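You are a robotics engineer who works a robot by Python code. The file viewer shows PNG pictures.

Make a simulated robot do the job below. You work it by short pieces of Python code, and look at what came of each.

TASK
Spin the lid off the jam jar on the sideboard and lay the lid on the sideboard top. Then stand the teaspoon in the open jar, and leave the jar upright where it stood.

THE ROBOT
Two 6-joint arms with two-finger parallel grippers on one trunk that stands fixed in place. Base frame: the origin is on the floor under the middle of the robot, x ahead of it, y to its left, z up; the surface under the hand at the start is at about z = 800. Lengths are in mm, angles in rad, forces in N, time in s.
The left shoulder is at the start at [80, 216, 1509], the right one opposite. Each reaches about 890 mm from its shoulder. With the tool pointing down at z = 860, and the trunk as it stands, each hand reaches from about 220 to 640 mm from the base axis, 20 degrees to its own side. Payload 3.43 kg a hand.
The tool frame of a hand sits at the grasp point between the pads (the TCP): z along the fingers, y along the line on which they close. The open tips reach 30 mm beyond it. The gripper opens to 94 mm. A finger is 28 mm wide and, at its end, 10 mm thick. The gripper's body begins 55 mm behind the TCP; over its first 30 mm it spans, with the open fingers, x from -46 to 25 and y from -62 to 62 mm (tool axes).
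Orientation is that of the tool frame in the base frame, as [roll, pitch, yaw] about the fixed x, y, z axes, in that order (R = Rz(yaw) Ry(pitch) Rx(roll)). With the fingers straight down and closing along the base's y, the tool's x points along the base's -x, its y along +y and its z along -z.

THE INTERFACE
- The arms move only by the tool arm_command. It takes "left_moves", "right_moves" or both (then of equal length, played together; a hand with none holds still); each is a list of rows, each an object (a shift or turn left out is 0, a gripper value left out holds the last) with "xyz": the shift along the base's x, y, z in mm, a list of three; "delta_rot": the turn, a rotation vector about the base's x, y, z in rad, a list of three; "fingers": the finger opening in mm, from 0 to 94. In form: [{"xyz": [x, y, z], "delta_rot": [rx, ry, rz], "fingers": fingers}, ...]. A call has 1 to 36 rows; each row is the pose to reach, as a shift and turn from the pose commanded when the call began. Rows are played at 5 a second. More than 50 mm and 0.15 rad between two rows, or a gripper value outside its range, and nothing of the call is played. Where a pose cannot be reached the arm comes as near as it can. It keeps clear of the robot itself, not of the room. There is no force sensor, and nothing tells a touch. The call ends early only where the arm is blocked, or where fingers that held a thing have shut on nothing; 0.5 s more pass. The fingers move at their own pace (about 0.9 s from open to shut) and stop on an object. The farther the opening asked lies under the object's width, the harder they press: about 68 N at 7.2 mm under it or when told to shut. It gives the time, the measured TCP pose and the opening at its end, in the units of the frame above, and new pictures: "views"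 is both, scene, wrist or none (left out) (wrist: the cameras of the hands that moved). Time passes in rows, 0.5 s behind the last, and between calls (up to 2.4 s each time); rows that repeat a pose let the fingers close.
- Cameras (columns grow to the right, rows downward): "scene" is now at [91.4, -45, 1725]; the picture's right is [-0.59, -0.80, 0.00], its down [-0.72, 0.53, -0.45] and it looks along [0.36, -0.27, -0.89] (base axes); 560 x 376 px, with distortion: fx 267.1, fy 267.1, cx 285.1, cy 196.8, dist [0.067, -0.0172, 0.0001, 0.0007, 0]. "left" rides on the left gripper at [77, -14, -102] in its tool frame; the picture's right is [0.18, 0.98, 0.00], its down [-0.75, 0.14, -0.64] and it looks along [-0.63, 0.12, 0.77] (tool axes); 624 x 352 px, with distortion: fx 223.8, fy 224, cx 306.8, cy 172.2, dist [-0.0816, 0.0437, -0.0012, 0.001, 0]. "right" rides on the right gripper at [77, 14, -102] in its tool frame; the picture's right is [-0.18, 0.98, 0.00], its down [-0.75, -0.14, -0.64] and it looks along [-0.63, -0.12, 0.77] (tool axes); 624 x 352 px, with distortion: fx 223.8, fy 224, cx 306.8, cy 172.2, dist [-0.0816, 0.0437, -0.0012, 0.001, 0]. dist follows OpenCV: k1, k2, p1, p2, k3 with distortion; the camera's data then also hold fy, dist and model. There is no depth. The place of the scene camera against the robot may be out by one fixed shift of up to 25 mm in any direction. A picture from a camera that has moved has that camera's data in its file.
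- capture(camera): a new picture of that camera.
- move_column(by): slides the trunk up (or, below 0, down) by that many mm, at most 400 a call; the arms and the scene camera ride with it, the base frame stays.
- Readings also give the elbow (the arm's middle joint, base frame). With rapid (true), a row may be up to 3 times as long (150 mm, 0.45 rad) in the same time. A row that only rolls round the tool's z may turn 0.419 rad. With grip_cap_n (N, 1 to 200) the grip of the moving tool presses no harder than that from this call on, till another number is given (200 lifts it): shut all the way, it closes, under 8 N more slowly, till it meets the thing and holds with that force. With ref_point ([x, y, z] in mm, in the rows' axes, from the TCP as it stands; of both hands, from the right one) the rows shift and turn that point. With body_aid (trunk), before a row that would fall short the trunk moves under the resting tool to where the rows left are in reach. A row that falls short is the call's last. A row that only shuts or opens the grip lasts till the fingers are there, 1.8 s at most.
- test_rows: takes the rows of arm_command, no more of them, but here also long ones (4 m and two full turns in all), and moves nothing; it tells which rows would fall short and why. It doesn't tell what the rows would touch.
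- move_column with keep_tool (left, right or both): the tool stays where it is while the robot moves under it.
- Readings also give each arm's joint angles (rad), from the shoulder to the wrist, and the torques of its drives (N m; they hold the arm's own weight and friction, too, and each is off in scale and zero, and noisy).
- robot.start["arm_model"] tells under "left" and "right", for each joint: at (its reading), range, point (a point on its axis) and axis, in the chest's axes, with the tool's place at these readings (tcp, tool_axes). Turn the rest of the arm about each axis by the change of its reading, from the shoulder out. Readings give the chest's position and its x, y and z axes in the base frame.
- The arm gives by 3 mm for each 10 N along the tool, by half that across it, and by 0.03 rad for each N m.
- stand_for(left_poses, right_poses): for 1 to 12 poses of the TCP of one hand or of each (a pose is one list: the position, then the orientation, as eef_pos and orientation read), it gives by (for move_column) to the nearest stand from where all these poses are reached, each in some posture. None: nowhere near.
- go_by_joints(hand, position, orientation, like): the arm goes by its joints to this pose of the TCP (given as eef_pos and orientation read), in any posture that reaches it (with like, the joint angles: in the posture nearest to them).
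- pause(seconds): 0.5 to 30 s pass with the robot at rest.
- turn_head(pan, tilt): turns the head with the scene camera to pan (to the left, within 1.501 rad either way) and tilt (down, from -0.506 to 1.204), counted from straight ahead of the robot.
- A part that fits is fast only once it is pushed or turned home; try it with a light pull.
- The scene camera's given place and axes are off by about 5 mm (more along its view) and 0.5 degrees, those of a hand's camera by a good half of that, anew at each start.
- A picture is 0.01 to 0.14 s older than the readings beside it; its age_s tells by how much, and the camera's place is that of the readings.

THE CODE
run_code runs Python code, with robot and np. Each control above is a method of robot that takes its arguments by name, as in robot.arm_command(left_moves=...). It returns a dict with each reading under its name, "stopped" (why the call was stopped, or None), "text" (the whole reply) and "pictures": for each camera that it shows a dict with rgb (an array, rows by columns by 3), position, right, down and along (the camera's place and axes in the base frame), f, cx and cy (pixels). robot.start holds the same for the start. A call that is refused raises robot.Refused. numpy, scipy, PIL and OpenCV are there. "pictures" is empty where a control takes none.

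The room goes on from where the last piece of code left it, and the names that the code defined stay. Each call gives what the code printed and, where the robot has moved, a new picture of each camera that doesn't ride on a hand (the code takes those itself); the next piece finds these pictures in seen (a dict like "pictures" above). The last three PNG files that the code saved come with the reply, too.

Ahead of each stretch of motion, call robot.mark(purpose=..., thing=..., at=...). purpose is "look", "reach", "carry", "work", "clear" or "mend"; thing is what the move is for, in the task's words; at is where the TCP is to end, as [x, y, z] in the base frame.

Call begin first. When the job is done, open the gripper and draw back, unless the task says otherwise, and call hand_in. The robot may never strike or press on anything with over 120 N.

Request:
begin()

```text
The code runs in /workdir/runs/start0.
t: 0.0
left_eef_pos: [609.2, 192.1, 1110.6]
left_orientation: [3.141, 0.0, -3.141]
left_grip_width: 94.0
left_joint angles: [-0.045, 0.559, 0.0, 1.429, 0.0, -1.988, 0.045]
left_joint torques: [-0.79, 18.83, 0.69, 5.6, -0.06, 0.09, -0.05]
left_elbow: [300.1, 204.7, 1217.4]
right_eef_pos: [512.2, -199.5, 1012.8]
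right_orientation: [-3.14, 0.002, 3.141]
right_grip_width: 93.8
right_joint angles: [-0.037, 0.227, 0.0, 1.634, 0.0, -1.861, 0.037]
right_joint torques: [0.22, 12.67, 0.18, 5.93, -0.1, -0.22, 0.02]
right_elbow: [198.7, -212.5, 1163.0]
trunk travel left (down, up): [-840.0, 0.0]
chest position: [-0.1, 1.5, 1508.6]
chest axes: [[1.0, 0.0004, -0.0003], [-0.0004, 1.0, 0.0], [0.0003, 0.0, 1.0]]
head pan, tilt: [-0.635, 1.103]
at 0 s; pictures: scene
```

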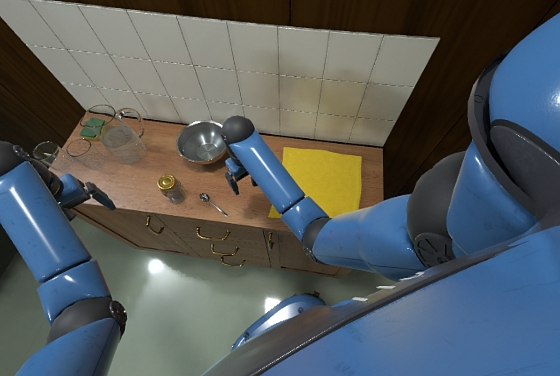

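```python
import numpy as np, cv2
from PIL import Image
print({k:v for k,v in robot.start.items() if k not in('pictures','text')})
P={}
for c in ['scene','left','right']:
    r=robot.capture(camera=c)
    p=r['pictures'][c]; P[c]=p
    print(c,{k:v for k,v in p.items() if k!='rgb'})
    im=Image.fromarray(p['rgb']); im.resize((im.width*2,im.height*2),Image.LANCZOS).save(c+'.png')
```

```text
{'stopped': None, 't': 0.0, 'left_eef_pos': [609.2, 192.1, 1110.6], 'left_orientation': [3.141, 0.0, -3.141], 'left_grip_width': 94.0, 'left_joint angles': [-0.045, 0.559, 0.0, 1.429, 0.0, -1.988, 0.045], 'left_joint torques': [-0.79, 18.83, 0.69, 5.6, -0.06, 0.09, -0.05], 'left_elbow': [300.1, 204.7, 1217.4], 'right_eef_pos': [512.2, -199.5, 1012.8], 'right_orientation': [-3.14, 0.002, 3.141], 'right_grip_width': 93.8, 'right_joint angles': [-0.037, 0.227, 0.0, 1.634, 0.0, -1.861, 0.037], 'right_joint torques': [0.22, 12.67, 0.18, 5.93, -0.1, -0.22, 0.02], 'right_elbow': [198.7, -212.5, 1163.0], 'trunk travel left (down, up)': [-840.0, 0.0], 'chest position': [-0.1, 1.5, 1508.6], 'chest axes': [[1.0, 0.0004, -0.0003], [-0.0004, 1.0, 0.0], [0.0003, 0.0, 1.0]], 'head pan, tilt': [-0.635, 1.103], 'arm_model': {'left': {'at': [-0.04503, 0.5592, 0.0, 1.4296, 0.0, -1.9888, 0.04538], 'range': [[-1.8675, 1.8675], [-1.15192, 2.16421], [0.0, 0.0], [0.03491, 2.56563], [-2.86234, 2.86234], [-2.00713, 2.00713], [-3.00197, 3.00197]], 'point': [[79.6, 215.6, 102.1], [79.6, 215.6, 0.2], [137.2, 213.0, -91.9], [303.1, 205.6, -287.3], [410.9, 200.7, -279.8], [608.0, 191.9, -192.1], [608.0, 191.9, -262.1]], 'axis': [[-0.0003, 0.0, 1.0], [-0.0449, -0.999, 0.0], [0.0, 0.0, 0.0], [-0.0449, -0.999, 0.0], [-0.9129, 0.0411, -0.4062], [-0.0449, -0.999, -0.0001], [-0.0003, 0.0, 1.0]], 'slides': [False, False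, False, False, False, False, False], 'tcp': [608.1, 191.9, -397.1], 'tool_axes': [[-1.0, -0.0004, -0.0003], [-0.0004, 1.0, 0.0], [0.0003, 0.0, -1.0]]}, 'right': {'at': [-0.03718, 0.22619, 0.0, 1.63433, 0.0, -1.86052, 0.03683], 'range': [[-1.8675, 1.8675], [-1.15192, 2.16421], [0.0, 0.0], [0.03491, 2.56563], [-2.86234, 2.86234], [-2.00713, 2.00713], [-3.00197, 3.00197]], 'point': [[79.6, -215.6, 102.1], [79.6, -215.6, 0.2], [104.0, -214.7, -105.7], [197.0, -211.3, -344.6], [304.8, -207.3, -351.0], [511.6, -199.6, -289.3], [511.6, -199.6, -359.3]], 'axis': [[0.0003, 0.0, -1.0], [0.0371, -0.9993, 0.0], [0.0, 0.0, 0.0], [0.0371, -0.9993, 0.0], [0.9576, 0.0355, 0.286], [0.0371, -0.9993, 0.0001], [0.0002, -0.0001, -1.0]], 'slides': [False, False, False, False, False, False, False], 'tcp': [511.7, -199.6, -494.3], 'tool_axes': [[-1.0, -0.0003, -0.0002], [-0.0003, 1.0, -0.0001], [0.0002, -0.0001, -1.0]]}}}
scene {'position': array([  91.4,  -45. , 1725. ]), 'right': array([-5.936e-01, -8.047e-01,  2.000e-04]), 'down': array([-0.7183,  0.5298, -0.4509]), 'along': array([ 0.3628, -0.2678, -0.8926]), 'f': 267.1, 'cx': 285.1, 'cy': 196.8, 'fy': 267.1, 'dist': array([ 0.067 , -0.0172,  0.0001,  0.0007,  0.    ]), 'model': 'radial', 'age_s': 0.033}
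left {'position': array([ 530.3,  177.6, 1212.7]), 'right': array([-1.861e-01,  9.826e-01, -9.000e-04]), 'down': array([0.7536, 0.1433, 0.6415]), 'along': array([ 0.6305,  0.1188, -0.7671]), 'f': 223.8, 'cx': 306.8, 'cy': 172.2, 'fy': 224.0, 'dist': array([-0.0816,  0.0437, -0.0012,  0.001 ,  0.    ]), 'model': 'radial', 'age_s': 0.047}
right {'position': array([ 434.2, -184.8, 1114.6]), 'right': array([ 1.837e-01,  9.829e-01, -6.000e-04]), 'down': array([ 0.7538, -0.1405,  0.642 ]), 'along': array([ 0.631 , -0.1184, -0.7668]), 'f': 223.8, 'cx': 306.8, 'cy': 172.2, 'fy': 224.0, 'dist': array([-0.0816,  0.0437, -0.0012,  0.001 ,  0.    ]), 'model': 'radial', 'age_s': 0.02}
at 0 s; pictures: scene.png, left.png, right.png
```

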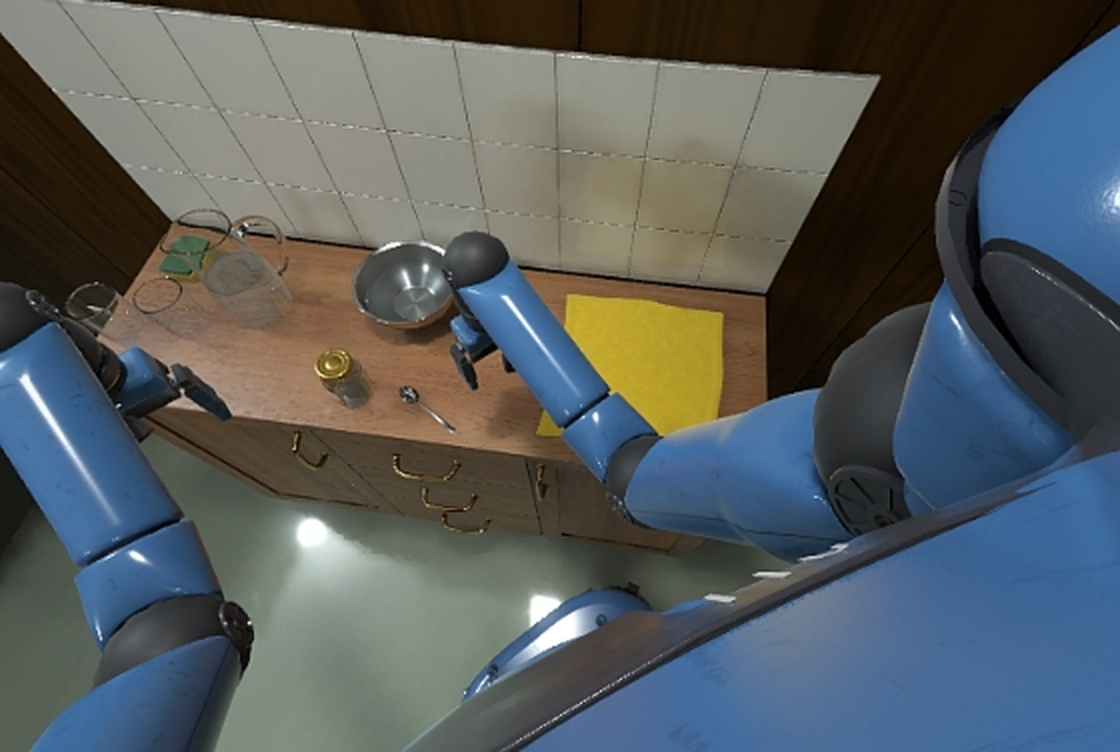

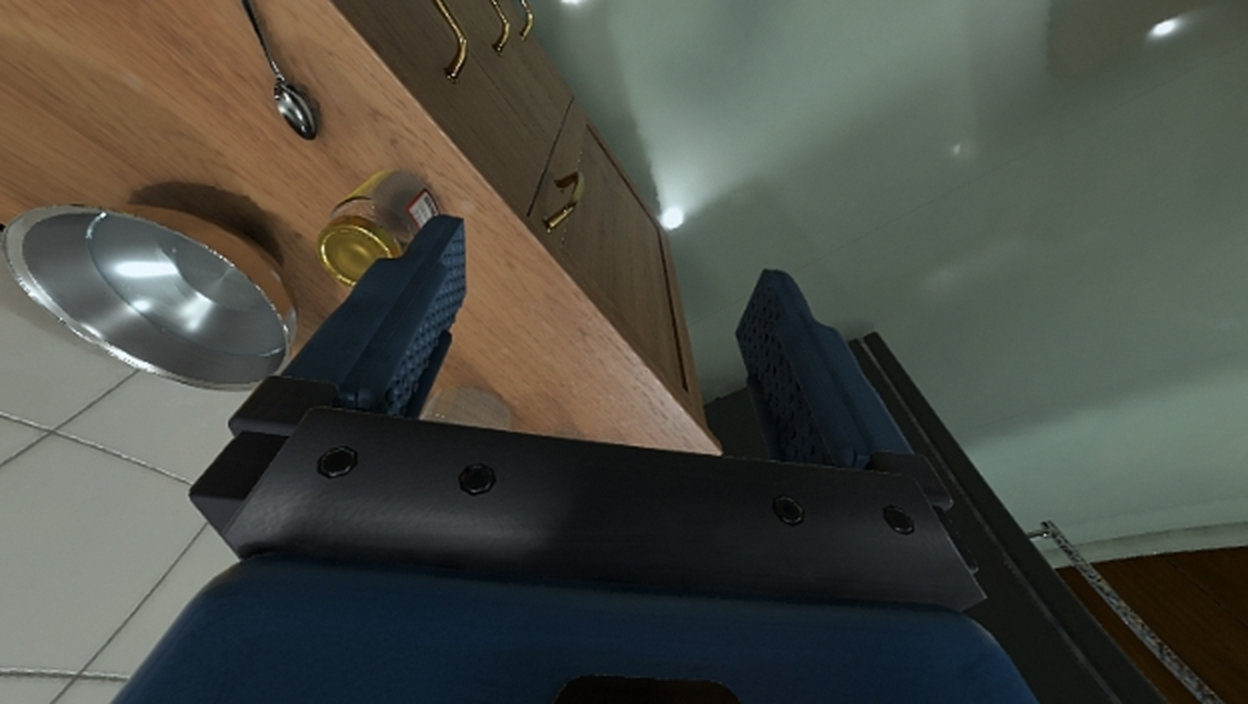

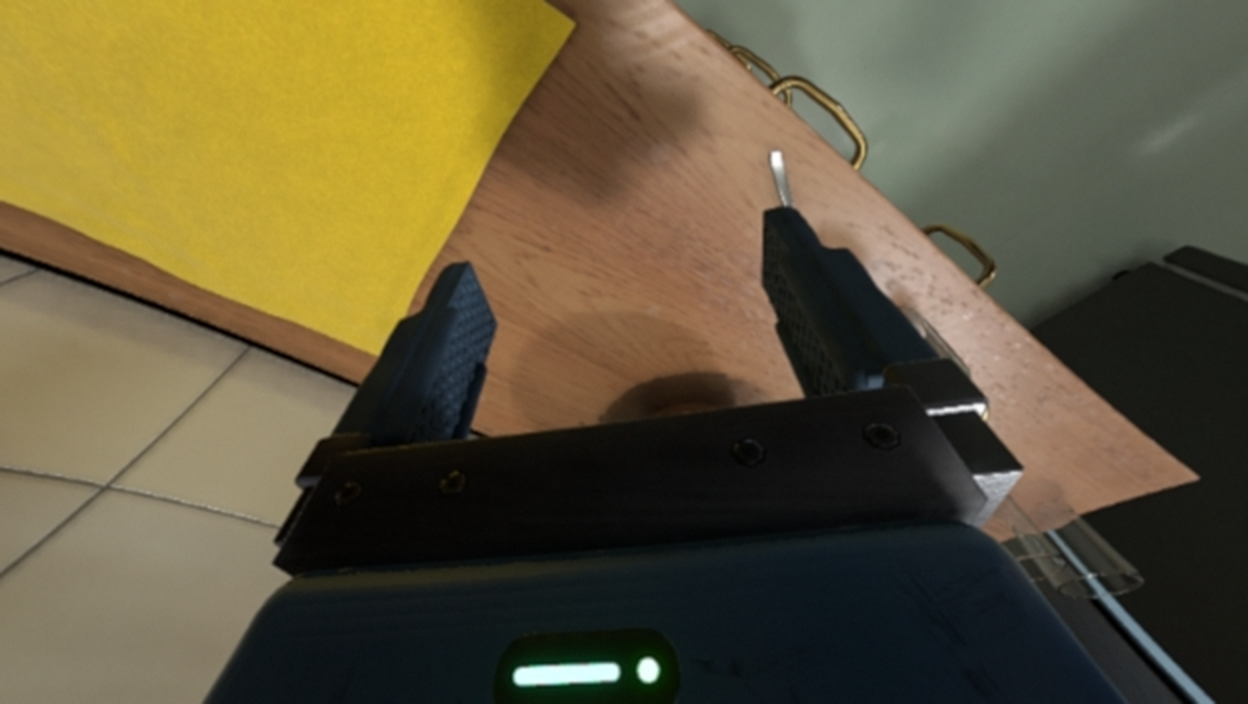

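```python
from scipy.spatial.transform import Rotation as Rot
def K(p): return np.array([[p['f'],0,p['cx']],[0,p['fy'],p['cy']],[0,0,1]])
def Rc(p):
    M=np.stack([p['right'],p['down'],p['along']],1); u,s,vt=np.linalg.svd(M); return u@vt
def ray(p,u,v):
    n=cv2.undistortPointsIter(np.array([[[u,v]]],float),K(p),np.array(p['dist'],float),None,None,(3,100,1e-9))[0,0]
    d=Rc(p)@np.array([n[0],n[1],1]); return np.array(p['position'],float),d/np.linalg.norm(d)
def onz(p,u,v,z):
    o,d=ray(p,u,v); return o+d*(z-o[2])/d[2]
def proj(p,X):
    X=np.atleast_2d(np.array(X,float)); Xc=(X-p['position'])@Rc(p)
    return cv2.projectPoints(Xc,np.zeros(3),np.zeros(3),K(p),np.array(p['dist'],float))[0][:,0]
def tri(*obs):
    A=np.zeros((3,3));b=np.zeros(3);rs=[]
    for p,u,v in obs:
        o,d=ray(p,u,v);M=np.eye(3)-np.outer(d,d);A+=M;b+=M@o;rs.append((o,M))
    X=np.linalg.solve(A,b); return X,[round(float(np.linalg.norm(M@(X-o))),1) for o,M in rs]
def crop(p,x0,y0,x1,y1,s,name,pts=None,grid=True,gain=1.0):
    im=p['rgb'][y0:y1,x0:x1]
    if gain!=1: im=(255*(im/255.)**(1/gain)).astype(np.uint8)
    im=cv2.resize(im,None,fx=s,fy=s,interpolation=cv2.INTER_CUBIC).copy()
    if grid:
        st=10 if x1-x0<200 else 20 if x1-x0<400 else 50
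        for x in range((x0//st+1)*st,x1,st):
            X=int((x-x0+.5)*s);cv2.line(im,(X,0),(X,8),(255,255,0),1);cv2.putText(im,str(x),(X-12,20),0,.4,(255,255,0),1)
        for y in range((y0//st+1)*st,y1,st):
            Y=int((y-y0+.5)*s);cv2.line(im,(0,Y),(8,Y),(255,255,0),1);cv2.putText(im,str(y),(10,Y+4),0,.4,(255,255,0),1)
    if pts is not None:
        for q in pts:
            if abs(q[0])<5000 and abs(q[1])<5000: cv2.circle(im,(int((q[0]-x0+.5)*s),int((q[1]-y0+.5)*s)),1,(0,255,0),-1)
    Image.fromarray(im).save(name)
crop(P['scene'],140,155,250,230,10,'a.png')
crop(P['left'],100,0,250,160,6,'b.png')
crop(P['right'],340,30,520,220,5,'c.png')
```

```text
at 0 s; pictures: a.png, b.png, c.png
```

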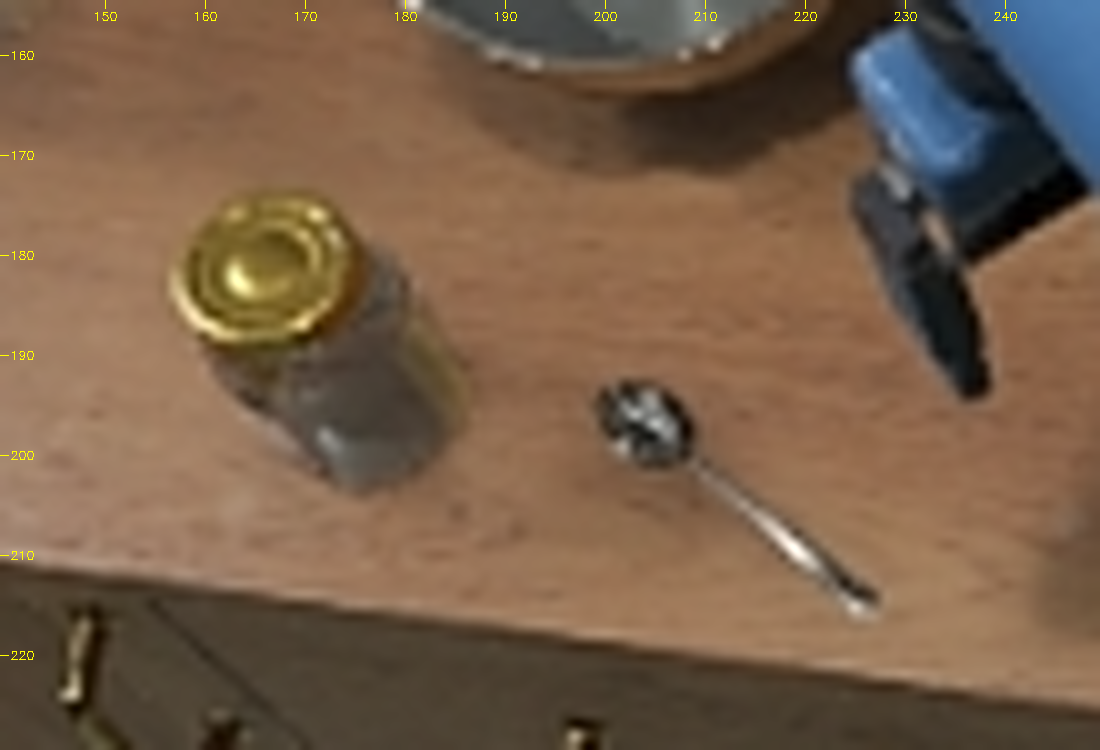

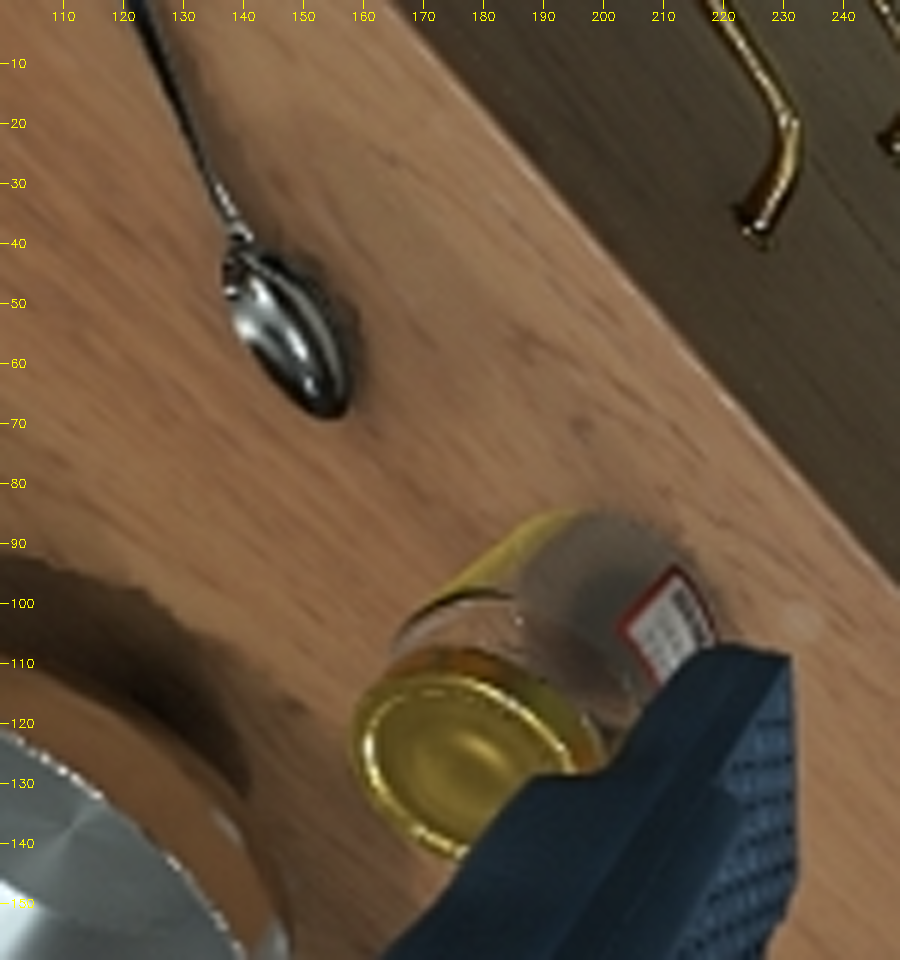

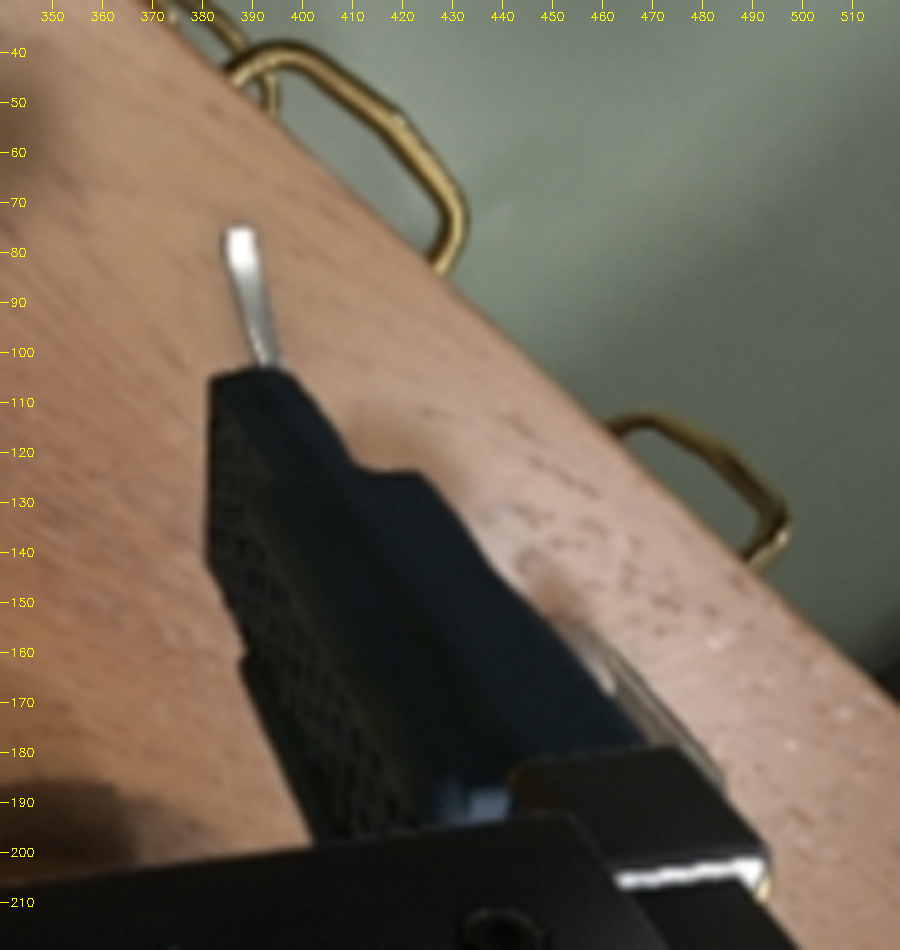

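```python
S,L,R_=P['scene'],P['left'],P['right']
print('lid',tri((S,165.9,181.1),(L,177.8,127)))
print('spoon tip',tri((S,199.8,193.5),(L,155.5,69)))
print('spoon end',tri((S,226.5,215.5),(R_,387.3,75)))
print('corner',tri((L,361,227),(R_,599,239)))
print('cloth corner',tri((S,268.5,217),(R_,288,11.5)))
print('knot',tri((S,190.5,207),(L,196.5,70)))
for z in (790,800,810):
  print(z,'edge L',[onz(L,*q,z).round()[:2] for q in [(165,0),(250,98),(361,227)]], 'R',[onz(R_,*q,z).round()[:2] for q in [(336,0),(460,115),(599,239)]],'S',[onz(S,*q,z).round()[:2] for q in [(140,211),(250,225.5)]])
print('base',onz(S,176.5,196,800),onz(L,202,99,800))
# top-down mosaics
def ortho(p,z,name,x0=300,x1=1100,y0=-500,y1=450,s=1):
    xs=np.arange(x1,x0,-1/s);ys=np.arange(y1,y0,-1/s)
    X,Y=np.meshgrid(xs,ys,indexing='ij');W=np.stack([X.ravel(),Y.ravel(),np.full(X.size,z)],1)
    uv=proj(p,W).reshape(X.shape+(2,)).astype(np.float32)
    im=cv2.remap(p['rgb'],uv[...,0],uv[...,1],cv2.INTER_CUBIC)
    st=100 if s<2 else 20
    for x in range((x0//st+1)*st,x1,st):
        cv2.line(im,(0,int((x1-x)*s)),(8,int((x1-x)*s)),(255,255,0),1);cv2.putText(im,str(x),(10,int((x1-x)*s)+4),0,.4,(255,255,0),1)
        for y in range((y0//st+1)*st,y1,st): cv2.circle(im,(int((y1-y)*s),int((x1-x)*s)),1,(0,255,255),-1)
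    for y in range((y0//st+1)*st,y1,st): cv2.putText(im,str(y),(int((y1-y)*s)-12,12),0,.4,(255,255,0),1)
    Image.fromarray(im).save(name)
ortho(S,800,'a.png');ortho(L,800,'b.png');ortho(R_,800,'c.png')
```

```text
lid (array([729.30443041,   8.28513344, 900.87308113]), [3.3, 3.3])
spoon tip (array([680.88105357, -66.24630215, 799.01435269]), [4.4, 4.4])
spoon end (array([535.96589329, -97.95623822, 807.31186579]), [4.9, 4.9])
corner (array([1056.80204263,  449.20418589,  792.81645876]), [3.6, 3.6])
cloth corner (array([ 447.49872539, -219.60617262,  775.79440819]), [7.8, 7.8])
knot (array([682.98049375, -10.77012797, 751.01912291]), [8.4, 8.4])
790 edge L [array([581., -35.]), array([714.,  99.]), array([1066.,  451.])] R [array([ 449., -153.]), array([629.,  27.]), array([1055.,  451.])] S [array([747., 149.]), array([ 453., -150.])]
800 edge L [array([580., -30.]), array([709., 101.]), array([1053.,  445.])] R [array([ 448., -154.]), array([623.,  21.]), array([1036.,  432.])] S [array([740., 147.]), array([ 449., -149.])]
810 edge L [array([578., -25.]), array([705., 103.]), array([1040.,  438.])] R [array([ 448., -155.]), array([617.,  14.]), array([1017.,  412.])] S [array([733., 145.]), array([ 445., -147.])]
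base [718.23438978  11.78082657 800.        ] [727.18468577   9.16731056 800.        ]
at 0 s; pictures: a.png, b.png, c.png
```

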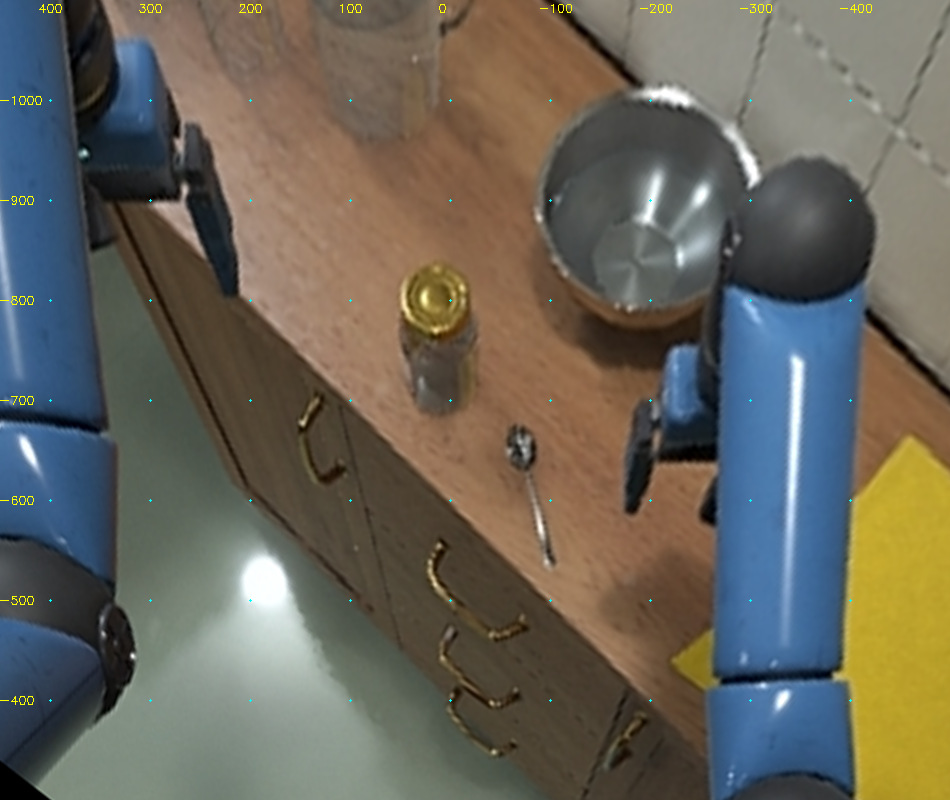

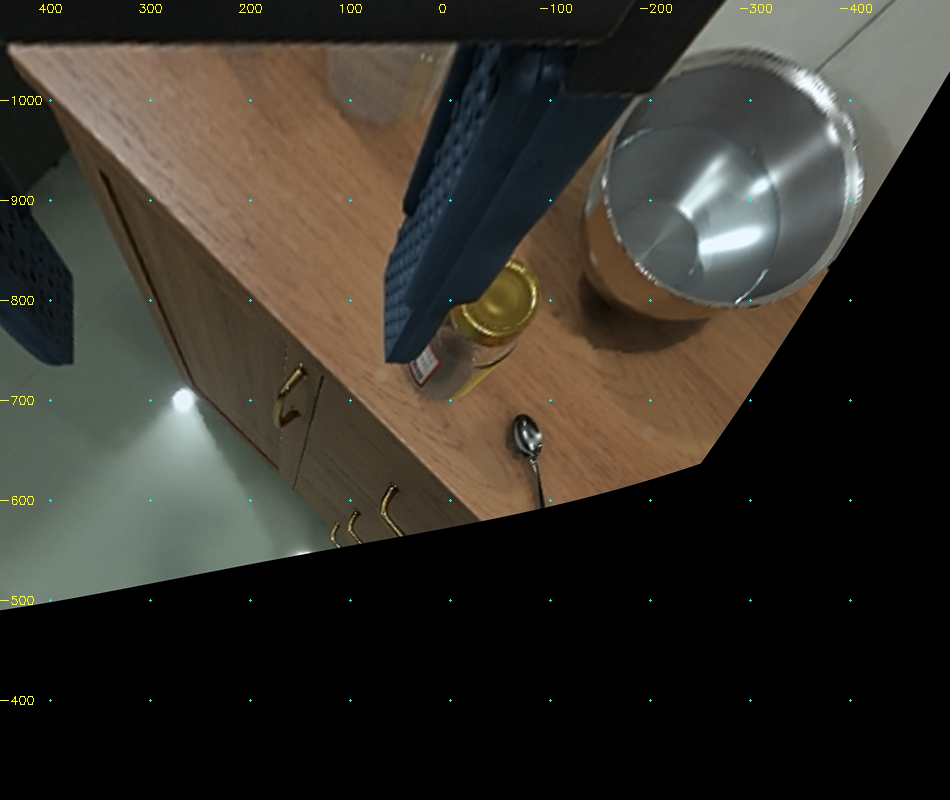

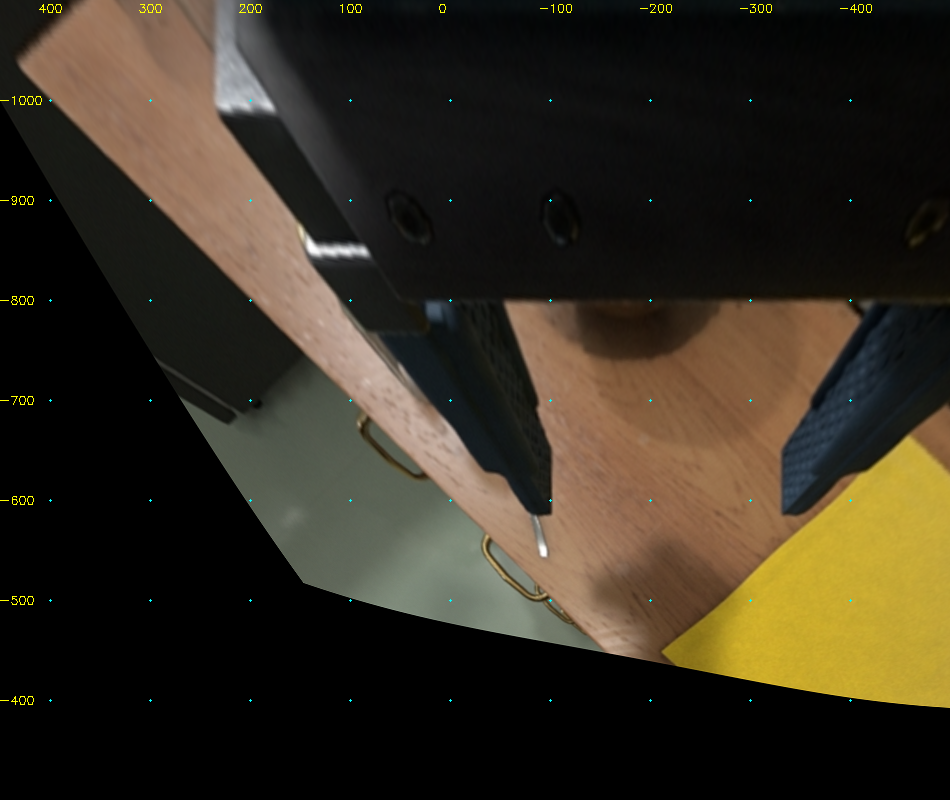

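```python
from scipy.optimize import least_squares
AM=robot.start['arm_model']
def fk(hand,q,chest=(-0.1,1.5,1508.6),full=False):
    m=AM[hand];Rm=np.eye(3);t=np.zeros(3);pts=[]
    for i in range(7):
        a=np.array(m['axis'][i]);p=np.array(m['point'][i])
        pts.append(Rm@p+t+chest)
        if np.linalg.norm(a)<.5: continue
        Ri=Rot.from_rotvec(a/np.linalg.norm(a)*(q[i]-m['at'][i])).as_matrix()
        t=Rm@(p-Ri@p)+t;Rm=Rm@Ri
    pos=Rm@np.array(m['tcp'])+t+chest;Rt=Rm@np.array(m['tool_axes']).T
    return (pos,Rt,pts) if full else (pos,Rt)
IDX=[0,1,3,4,5,6]
def ik(hand,pos,Rt,q0,cz=1508.6):
    rg=np.array(AM[hand]['range'])[IDX]
    def f(x):
        q=np.zeros(7);q[IDX]=x;p,Rr=fk(hand,q,(-0.1,1.5,cz))
        return np.r_[p-pos,300*Rot.from_matrix(Rr@Rt.T).as_rotvec()]
    x0=np.clip(np.array(q0)[IDX],rg[:,0]+1e-4,rg[:,1]-1e-4)
    s=least_squares(f,x0,bounds=(rg[:,0],rg[:,1]));q=np.zeros(7);q[IDX]=s.x
    return q,float(np.linalg.norm(s.fun))
def Rdown(yaw): return Rot.from_euler('z',yaw).as_matrix()@np.diag([-1.,1,-1])
def rpy(Rm): return [float(v) for v in Rot.from_matrix(Rm).as_euler('xyz')]
qL=robot.start['left_joint angles'];qR=robot.start['right_joint angles']
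for cz in (1400,1300,1250,1200,1150,1100):
    for xy in [(729,8),(700,-10),(680,-10)]:
        a=ik('right',np.array([*xy,915.]),Rdown(0),qR,cz);b=ik('left',np.array([*xy,915.]),Rdown(0),qL,cz)
        print(cz,xy,a[0].round(2),round(a[1],1),b[0].round(2),round(b[1],1))
for h in('right','left'):
    r=robot.stand_for(**{h+'_poses':[[729,8,915]+rpy(Rdown(0))]});print(r['text'])
crop(S,0,90,200,230,5,'a.png',gain=1.3)
crop(S,190,100,330,240,7,'b.png',gain=1.5)
```

```text
1400 (729, 8) [-0.33  1.07  0.    0.22  0.   -1.2   0.33] 48.8 [-0.31  1.07  0.    0.22  0.   -1.21  0.31] 45.5
1400 (700, -10) [-0.32  1.06  0.    0.22  0.   -1.24  0.32] 22.8 [-0.35  1.06  0.    0.22  0.   -1.23  0.35] 28.6
1400 (680, -10) [-0.33  1.05  0.    0.22  0.   -1.26  0.33] 8.0 [-0.36  1.05  0.    0.22  0.   -1.25  0.36] 14.0
1300 (729, 8) [-0.33  1.21  0.    0.22  0.   -1.39  0.33] 21.5 [-0.31  1.21  0.    0.22  0.   -1.39  0.31] 18.1
1300 (700, -10) [-0.32  1.07  0.    0.49  0.   -1.56  0.32] 0.0 [-0.35  1.2   0.    0.22  0.   -1.42  0.35] 0.7
1300 (680, -10) [-0.33  0.94  0.    0.76  0.   -1.7   0.33] 0.0 [-0.36  0.98  0.    0.67  0.   -1.65  0.36] 0.0
1250 (729, 8) [-0.33  1.28  0.    0.22  0.   -1.48  0.33] 12.2 [-0.31  1.28  0.    0.22  0.   -1.48  0.31] 8.8
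1250 (700, -10) [-0.32  1.06  0.    0.68  0.   -1.74  0.32] 0.0 [-0.35  1.11  0.    0.57  0.   -1.68  0.35] 0.0
1250 (680, -10) [-0.33  0.96  0.    0.88  0.   -1.84  0.33] 0.0 [-0.36  1.    0.    0.8   0.   -1.8   0.36] 0.0
1200 (729, 8) [-0.33  1.35  0.    0.22  0.   -1.56  0.33] 5.9 [-0.31  1.35  0.    0.22  0.   -1.56  0.31] 2.5
1200 (700, -10) [-0.32  1.09  0.    0.77  0.   -1.86  0.32] 0.0 [-0.35  1.13  0.    0.68  0.   -1.81  0.35] 0.0
1200 (680, -10) [-0.33  1.    0.    0.95  0.   -1.95  0.33] 0.0 [-0.36  1.04  0.    0.88  0.   -1.92  0.36] 0.0
1150 (729, 8) [-0.33  1.42  0.    0.22  0.   -1.64  0.33] 2.6 [-0.31  1.37  0.    0.33  0.   -1.7   0.31] 0.0
1150 (700, -10) [-0.32  1.14  0.    0.81  0.   -1.96  0.32] 0.0 [-0.35  1.18  0.    0.73  0.   -1.92  0.35] 0.0
1150 (680, -10) [-0.33  1.09  0.    0.92  0.   -2.01  0.33] 8.5 [-0.36  1.1   0.    0.91  0.   -2.01  0.36] 1.3
1100 (729, 8) [-0.33  1.5   0.    0.22  0.   -1.71  0.33] 2.3 [-0.31  1.44  0.    0.35  0.   -1.78  0.31] 0.0
1100 (700, -10) [-0.32  1.24  0.    0.76  0.   -2.01  0.32] 5.2 [-0.35  1.26  0.    0.74  0.   -1.99  0.35] 0.0
1100 (680, -10) [-0.33  1.24  0.    0.76  0.   -2.01  0.33] 23.6 [-0.36  1.24  0.    0.76  0.   -2.01  0.36] 16.1
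by: None
by: None
at 0 s; pictures: scene, a.png, b.png
```

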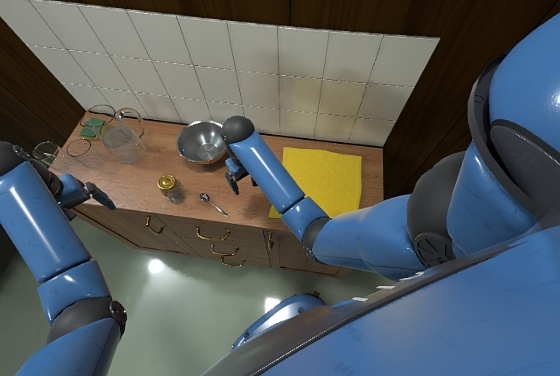

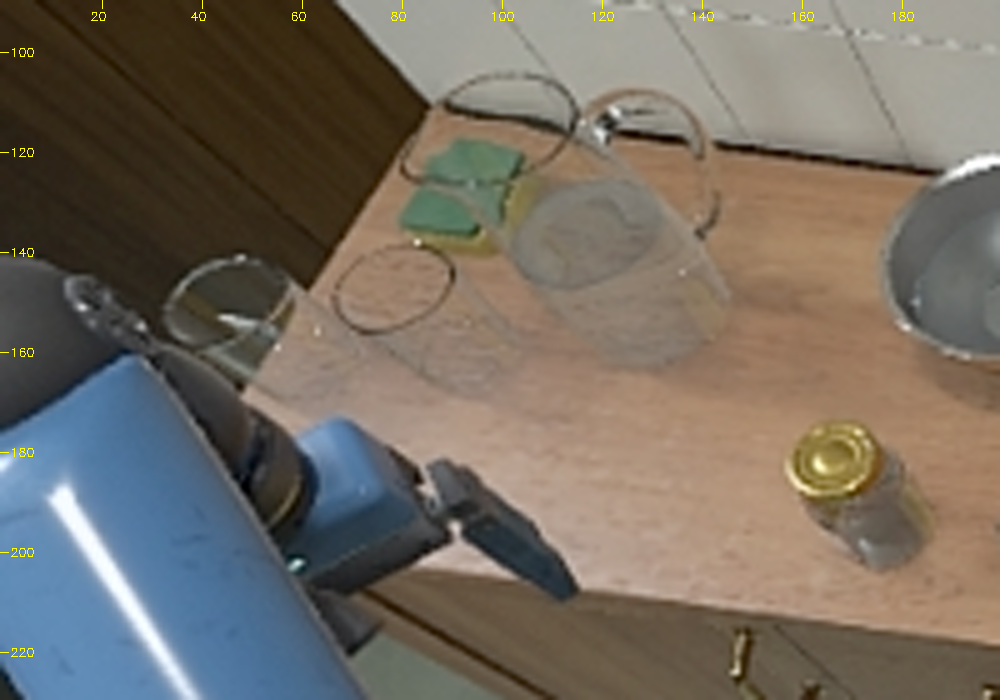

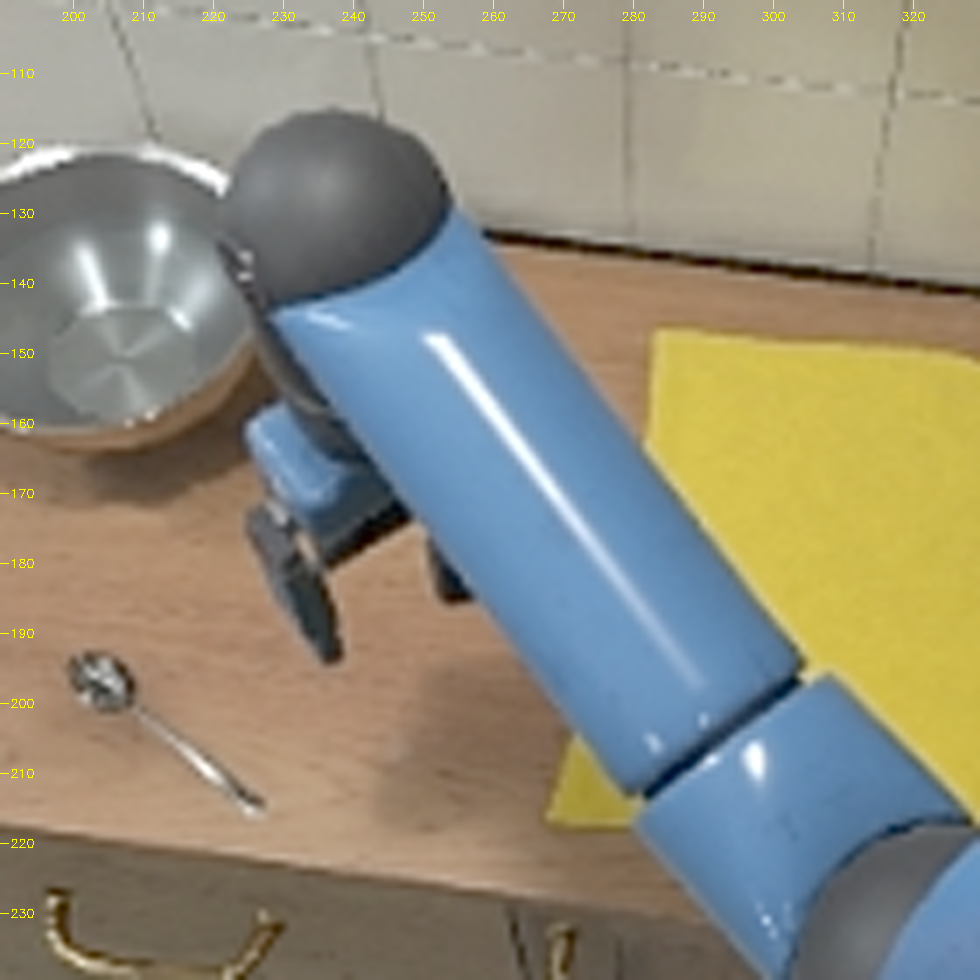

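```python
from scipy.spatial.transform import Slerp
from scipy.interpolate import CubicSpline
def Rz(a): return Rot.from_euler('z',a).as_matrix()
def Ry(a): return Rot.from_euler('y',a).as_matrix()
d2r=np.pi/180
def Rtool(head,tilt,roll):
    "tool leans 'tilt' from straight down towards heading; roll about tool z (0: camera behind/below)"
    return Rz(head*d2r)@Ry(-tilt*d2r)@np.diag([-1.,1,-1])@Rz(roll*d2r)
def pose(r,h): return np.array(r[h+'_eef_pos'],float),Rot.from_euler('xyz',r[h+'_orientation']).as_matrix()
def ease(n,a=.25):
    t=np.linspace(0,1,2001);v=np.clip(np.minimum(t,1-t)/a,0,1)*.85+.15;s=np.cumsum(v);s=(s-s[0])/(s[-1]-s[0])
    return np.interp(np.arange(1,n+1)/n,t,s)
def bez(pts,s):
    pts=[np.array(p,float) for p in pts]
    while len(pts)>1: pts=[a*(1-s)+b*s for a,b in zip(pts,pts[1:])]
    return pts[0]
def path(p0,R0,p1,R1,n,ctrl=(),rspan=(0,1)):
    rv=Rot.from_matrix(R1@R0.T).as_rotvec()
    return [(bez([p0,*ctrl,p1],s),Rot.from_rotvec(rv*np.clip((s-rspan[0])/(rspan[1]-rspan[0]),0,1)).as_matrix()@R0) for s in ease(n)]
def rows(p0,R0,ps,f=None):
    out=[]
    for i,(p,Rm) in enumerate(ps):
        o={'xyz':[float(v) for v in p-p0],'delta_rot':[float(v) for v in Rot.from_matrix(Rm@R0.T).as_rotvec()]}
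        fi=f[i] if isinstance(f,(list,np.ndarray)) else f
        if fi is not None:o['fingers']=float(fi)
        out.append(o)
    return out
def chk(h,ps,q,cz,every=3):
    mp=max(np.linalg.norm(a[0]-b[0]) for a,b in zip(ps,ps[1:]));mr=max(Rot.from_matrix(a[1]@b[1].T).magnitude() for a,b in zip(ps,ps[1:]))
    print(h,'max step',round(mp,1),round(mr,3))
    for i,(p,Rm) in enumerate(ps):
        q,e=ik(h,p,Rm,q,cz)
        if i%every==0 or i==len(ps)-1 or e>1: print(' ',i,p.round(),q.round(2),round(e,1))
    return q
def show(r):
    print('stopped',r['stopped'],'t',r['t'],'chest',r['chest position'])
    for h in('left','right'): print(h,r[h+'_eef_pos'],r[h+'_orientation'],r[h+'_grip_width'],'\n   q',r[h+'_joint angles'],'tau',r[h+'_joint torques'])
jar=np.array([729,8,845.])
RLg=Rtool(-45,80,180)
pL0,RL0=pose(robot.start,'left');pR0,RR0=pose(robot.start,'right')
DZ=208
preL=jar-115*RLg[:,2]
psL=path(pL0,RL0,preL+[0,0,DZ],RLg,24)
RRw=Rtool(12,20,155)
psR=path(pR0,RR0,np.array([645,-100,1010.]),RRw,24)
q1=chk('left',psL,qL,1508.6);q2=chk('right',psR,qR,1508.6)
print(ik('right',*psR[-1],q2,1300),ik('left',jar,RLg,q1,1300),ik('left',np.array([670,-15,860.]),RLg,q1,1300))
for z in (930,990): print(ik('right',np.array([670,-15,z]),Rtool(19,0,160),q2,1300))
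print(robot.test_rows(left_moves=rows(pL0,RL0,psL),right_moves=rows(pR0,RR0,psR))['text'])
```

```text
left max step 6.2 0.135
  0 [ 610.  191. 1110.] [-0.04  0.57  0.    1.41  0.02 -1.99  0.07] 0.0
  3 [ 613.  183. 1107.] [-0.01  0.59  0.    1.35  0.16 -1.98  0.24] 0.0
  6 [ 619.  168. 1102.] [ 0.05  0.61  0.    1.25  0.42 -1.93  0.53] 0.0
  9 [ 625.  151. 1096.] [ 0.11  0.59  0.    1.2   0.68 -1.81  0.82] 0.0
  12 [ 631.  135. 1090.] [ 0.14  0.51  0.    1.19  0.9  -1.63  1.08] 0.0
  15 [ 637.  118. 1084.] [ 0.15  0.41  0.    1.22  1.1  -1.4   1.3 ] 0.0
  18 [ 644.  102. 1078.] [ 0.11  0.3   0.    1.27  1.26 -1.12  1.5 ] 0.0
  21 [ 648.   91. 1074.] [ 0.05  0.23  0.    1.3   1.35 -0.89  1.63] 0.0
  23 [ 649.   88. 1073.] [ 0.03  0.21  0.    1.31  1.38 -0.82  1.66] 0.0
right max step 8.8 0.133
  0 [ 514. -198. 1013.] [-0.03  0.23  0.    1.62  0.   -1.85  0.07] 0.0
  3 [ 524. -190. 1013.] [-0.04  0.25  0.    1.59  0.04 -1.83  0.27] 0.0
  6 [ 544. -176. 1012.] [-0.04  0.29  0.    1.54  0.1  -1.78  0.64] 0.0
  9 [ 565. -160. 1012.] [-0.05  0.32  0.    1.49  0.14 -1.7   1.05] 0.0
  12 [ 586. -144. 1011.] [-0.08  0.34  0.    1.45  0.15 -1.6   1.47] 0.0
  15 [ 607. -129. 1011.] [-0.11  0.36  0.    1.4   0.12 -1.51  1.89] 0.0
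  18 [ 627. -113. 1010.] [-0.16  0.4   0.    1.34  0.07 -1.42  2.32] 0.0
  21 [ 641. -103. 1010.] [-0.19  0.43  0.    1.29  0.02 -1.37  2.61] 0.0
  23 [ 645. -100. 1010.] [-0.2   0.44  0.    1.27  0.   -1.36  2.69] 0.0
(array([-0.19790082,  0.61794875,  0.        ,  1.65287747,  0.00439101,
       -1.92196975,  2.69589298]), 1.5842693332615499e-13) (array([-0.13024349,  0.53931516,  0.        ,  0.73662937,  1.67135692,
       -0.64742506,  1.31243294]), 3.054561540363413e-13) (array([-0.19707033,  0.30633103,  0.        ,  1.15893278,  1.41365949,
       -0.58646907,  1.64359514]), 2.2604530686285197e-13)
(array([-3.25419232e-01,  8.91944411e-01,  0.00000000e+00,  8.99430055e-01,
        1.96685497e-04, -1.79155509e+00,  2.78633346e+00]), 2.2685824419500393e-11)
(array([-3.25411071e-01,  9.35669857e-01,  0.00000000e+00,  1.00355043e+00,
        2.05657155e-04, -1.93940091e+00,  2.78634156e+00]), 4.188581418256146e-12)
every row is in reach
at 0 s; pictures: scene
```

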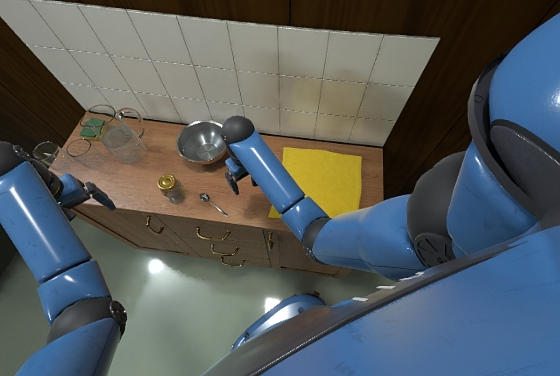

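```python
pRw=np.array([650,-120,1005.])
psR=path(pR0,RR0,pRw,RRw,24)
robot.mark(purpose='reach',thing='jam jar',at=[float(v) for v in preL+[0,0,DZ]])
r=robot.arm_command(left_moves=rows(pL0,RL0,psL,94),right_moves=rows(pR0,RR0,psR,94),views='both');show(r)
P1=r['pictures']
def save(p,n,s=2): Image.fromarray(cv2.resize(p['rgb'],None,fx=s,fy=s,interpolation=cv2.INTER_CUBIC)).save(n)
save(P1['left'],'a.png');save(P1['right'],'b.png')
```

```text
stopped None t 5.2 chest [-0.3, 1.5, 1508.6]
left [647.5, 88.6, 1073.8] [3.117, -1.395, -0.76] 94.0 
   q [0.037, 0.206, 0.0, 1.318, 1.374, -0.827, 1.674] tau [-0.15, 14.34, -0.07, 6.29, 0.68, 0.23, -0.05]
right [649.6, -120.4, 1006.1] [2.982, -0.313, 0.672] 93.8 
   q [-0.162, 0.438, 0.0, 1.257, 0.012, -1.344, 2.656] tau [0.18, 16.63, 0.58, 6.27, -0.12, 0.15, 0.03]
at 5 s; pictures: scene, a.png, b.png
```

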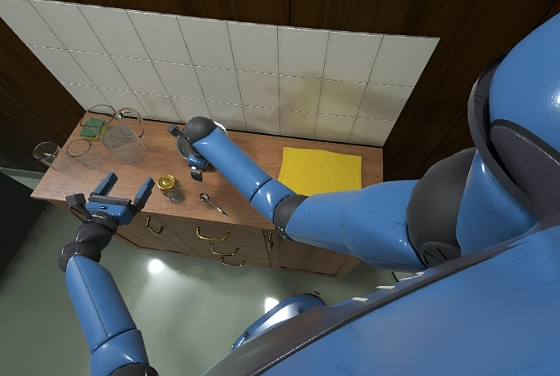

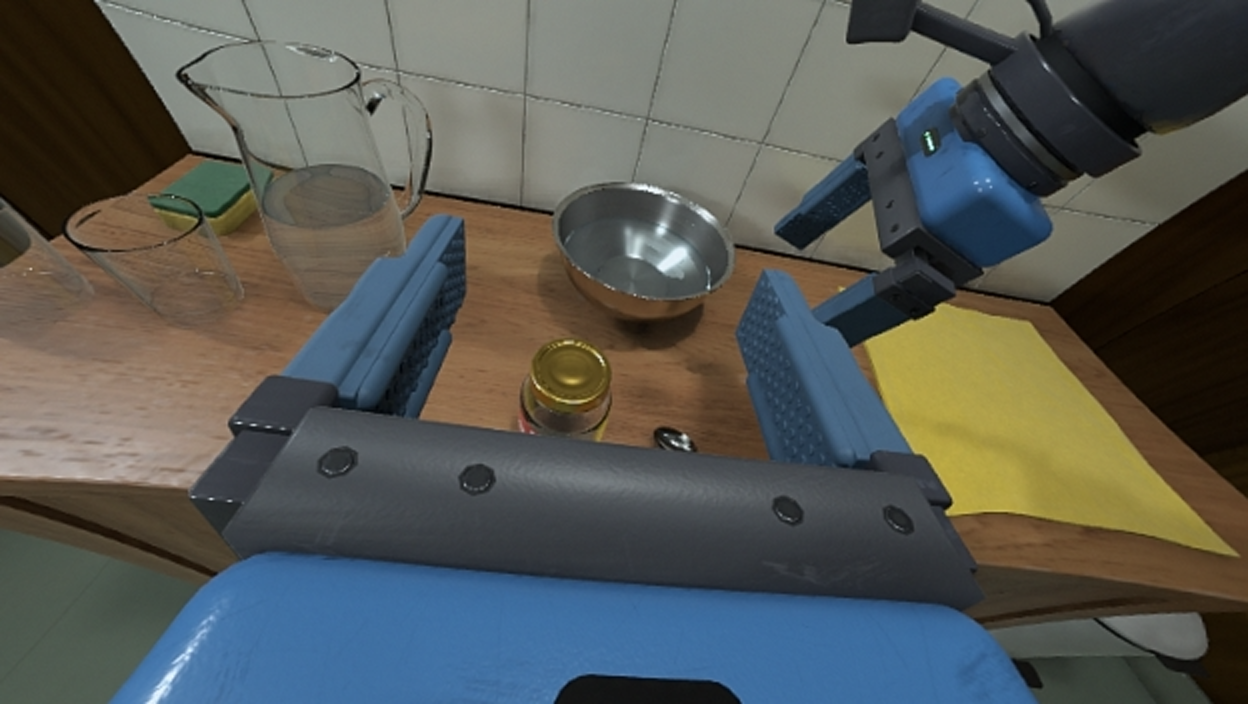

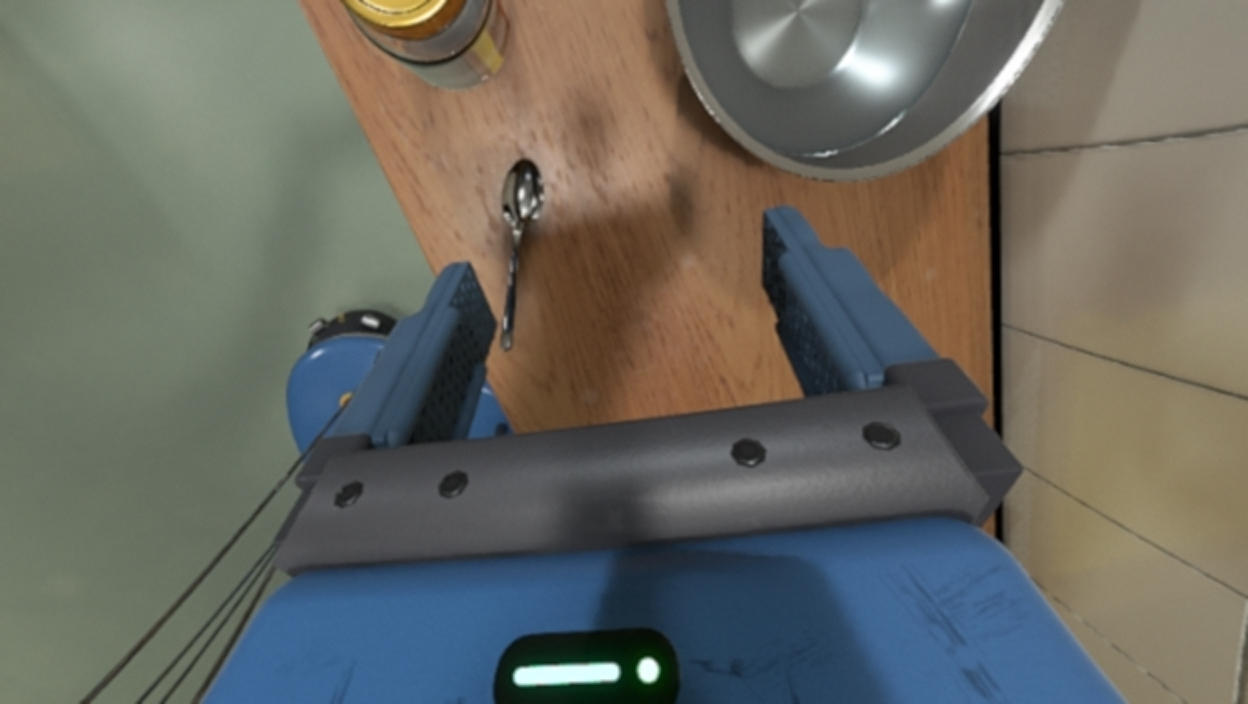

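```python
robot.mark(purpose='reach',thing='jam jar',at=[float(v) for v in preL])
r=robot.move_column(by=-DZ,keep_tool='right');show(r)
def cap(): return {c:robot.capture(camera=c)['pictures'][c] for c in('scene','left','right')}
P2=cap()
save(P2['left'],'a.png');crop(P1['left'],245,155,360,235,9,'b.png');crop(P2['right'],160,0,300,185,6,'c.png')
```

```text
stopped None t 8.8 chest [-0.4, -0.5, 1299.3]
left [650.8, 89.4, 866.0] [3.125, -1.397, -0.77] 94.0 
   q [0.037, 0.206, 0.0, 1.321, 1.372, -0.827, 1.676] tau [-0.42, 14.76, 0.27, 6.59, 0.89, 0.29, -0.05]
right [649.7, -119.0, 1006.8] [2.982, -0.313, 0.672] 93.8 
   q [-0.162, 0.614, 0.0, 1.648, 0.012, -1.913, 2.662] tau [0.29, 18.01, 0.22, 5.15, -0.06, 0.28, 0.0]
at 9 s; pictures: scene, a.png, b.png, c.png
```

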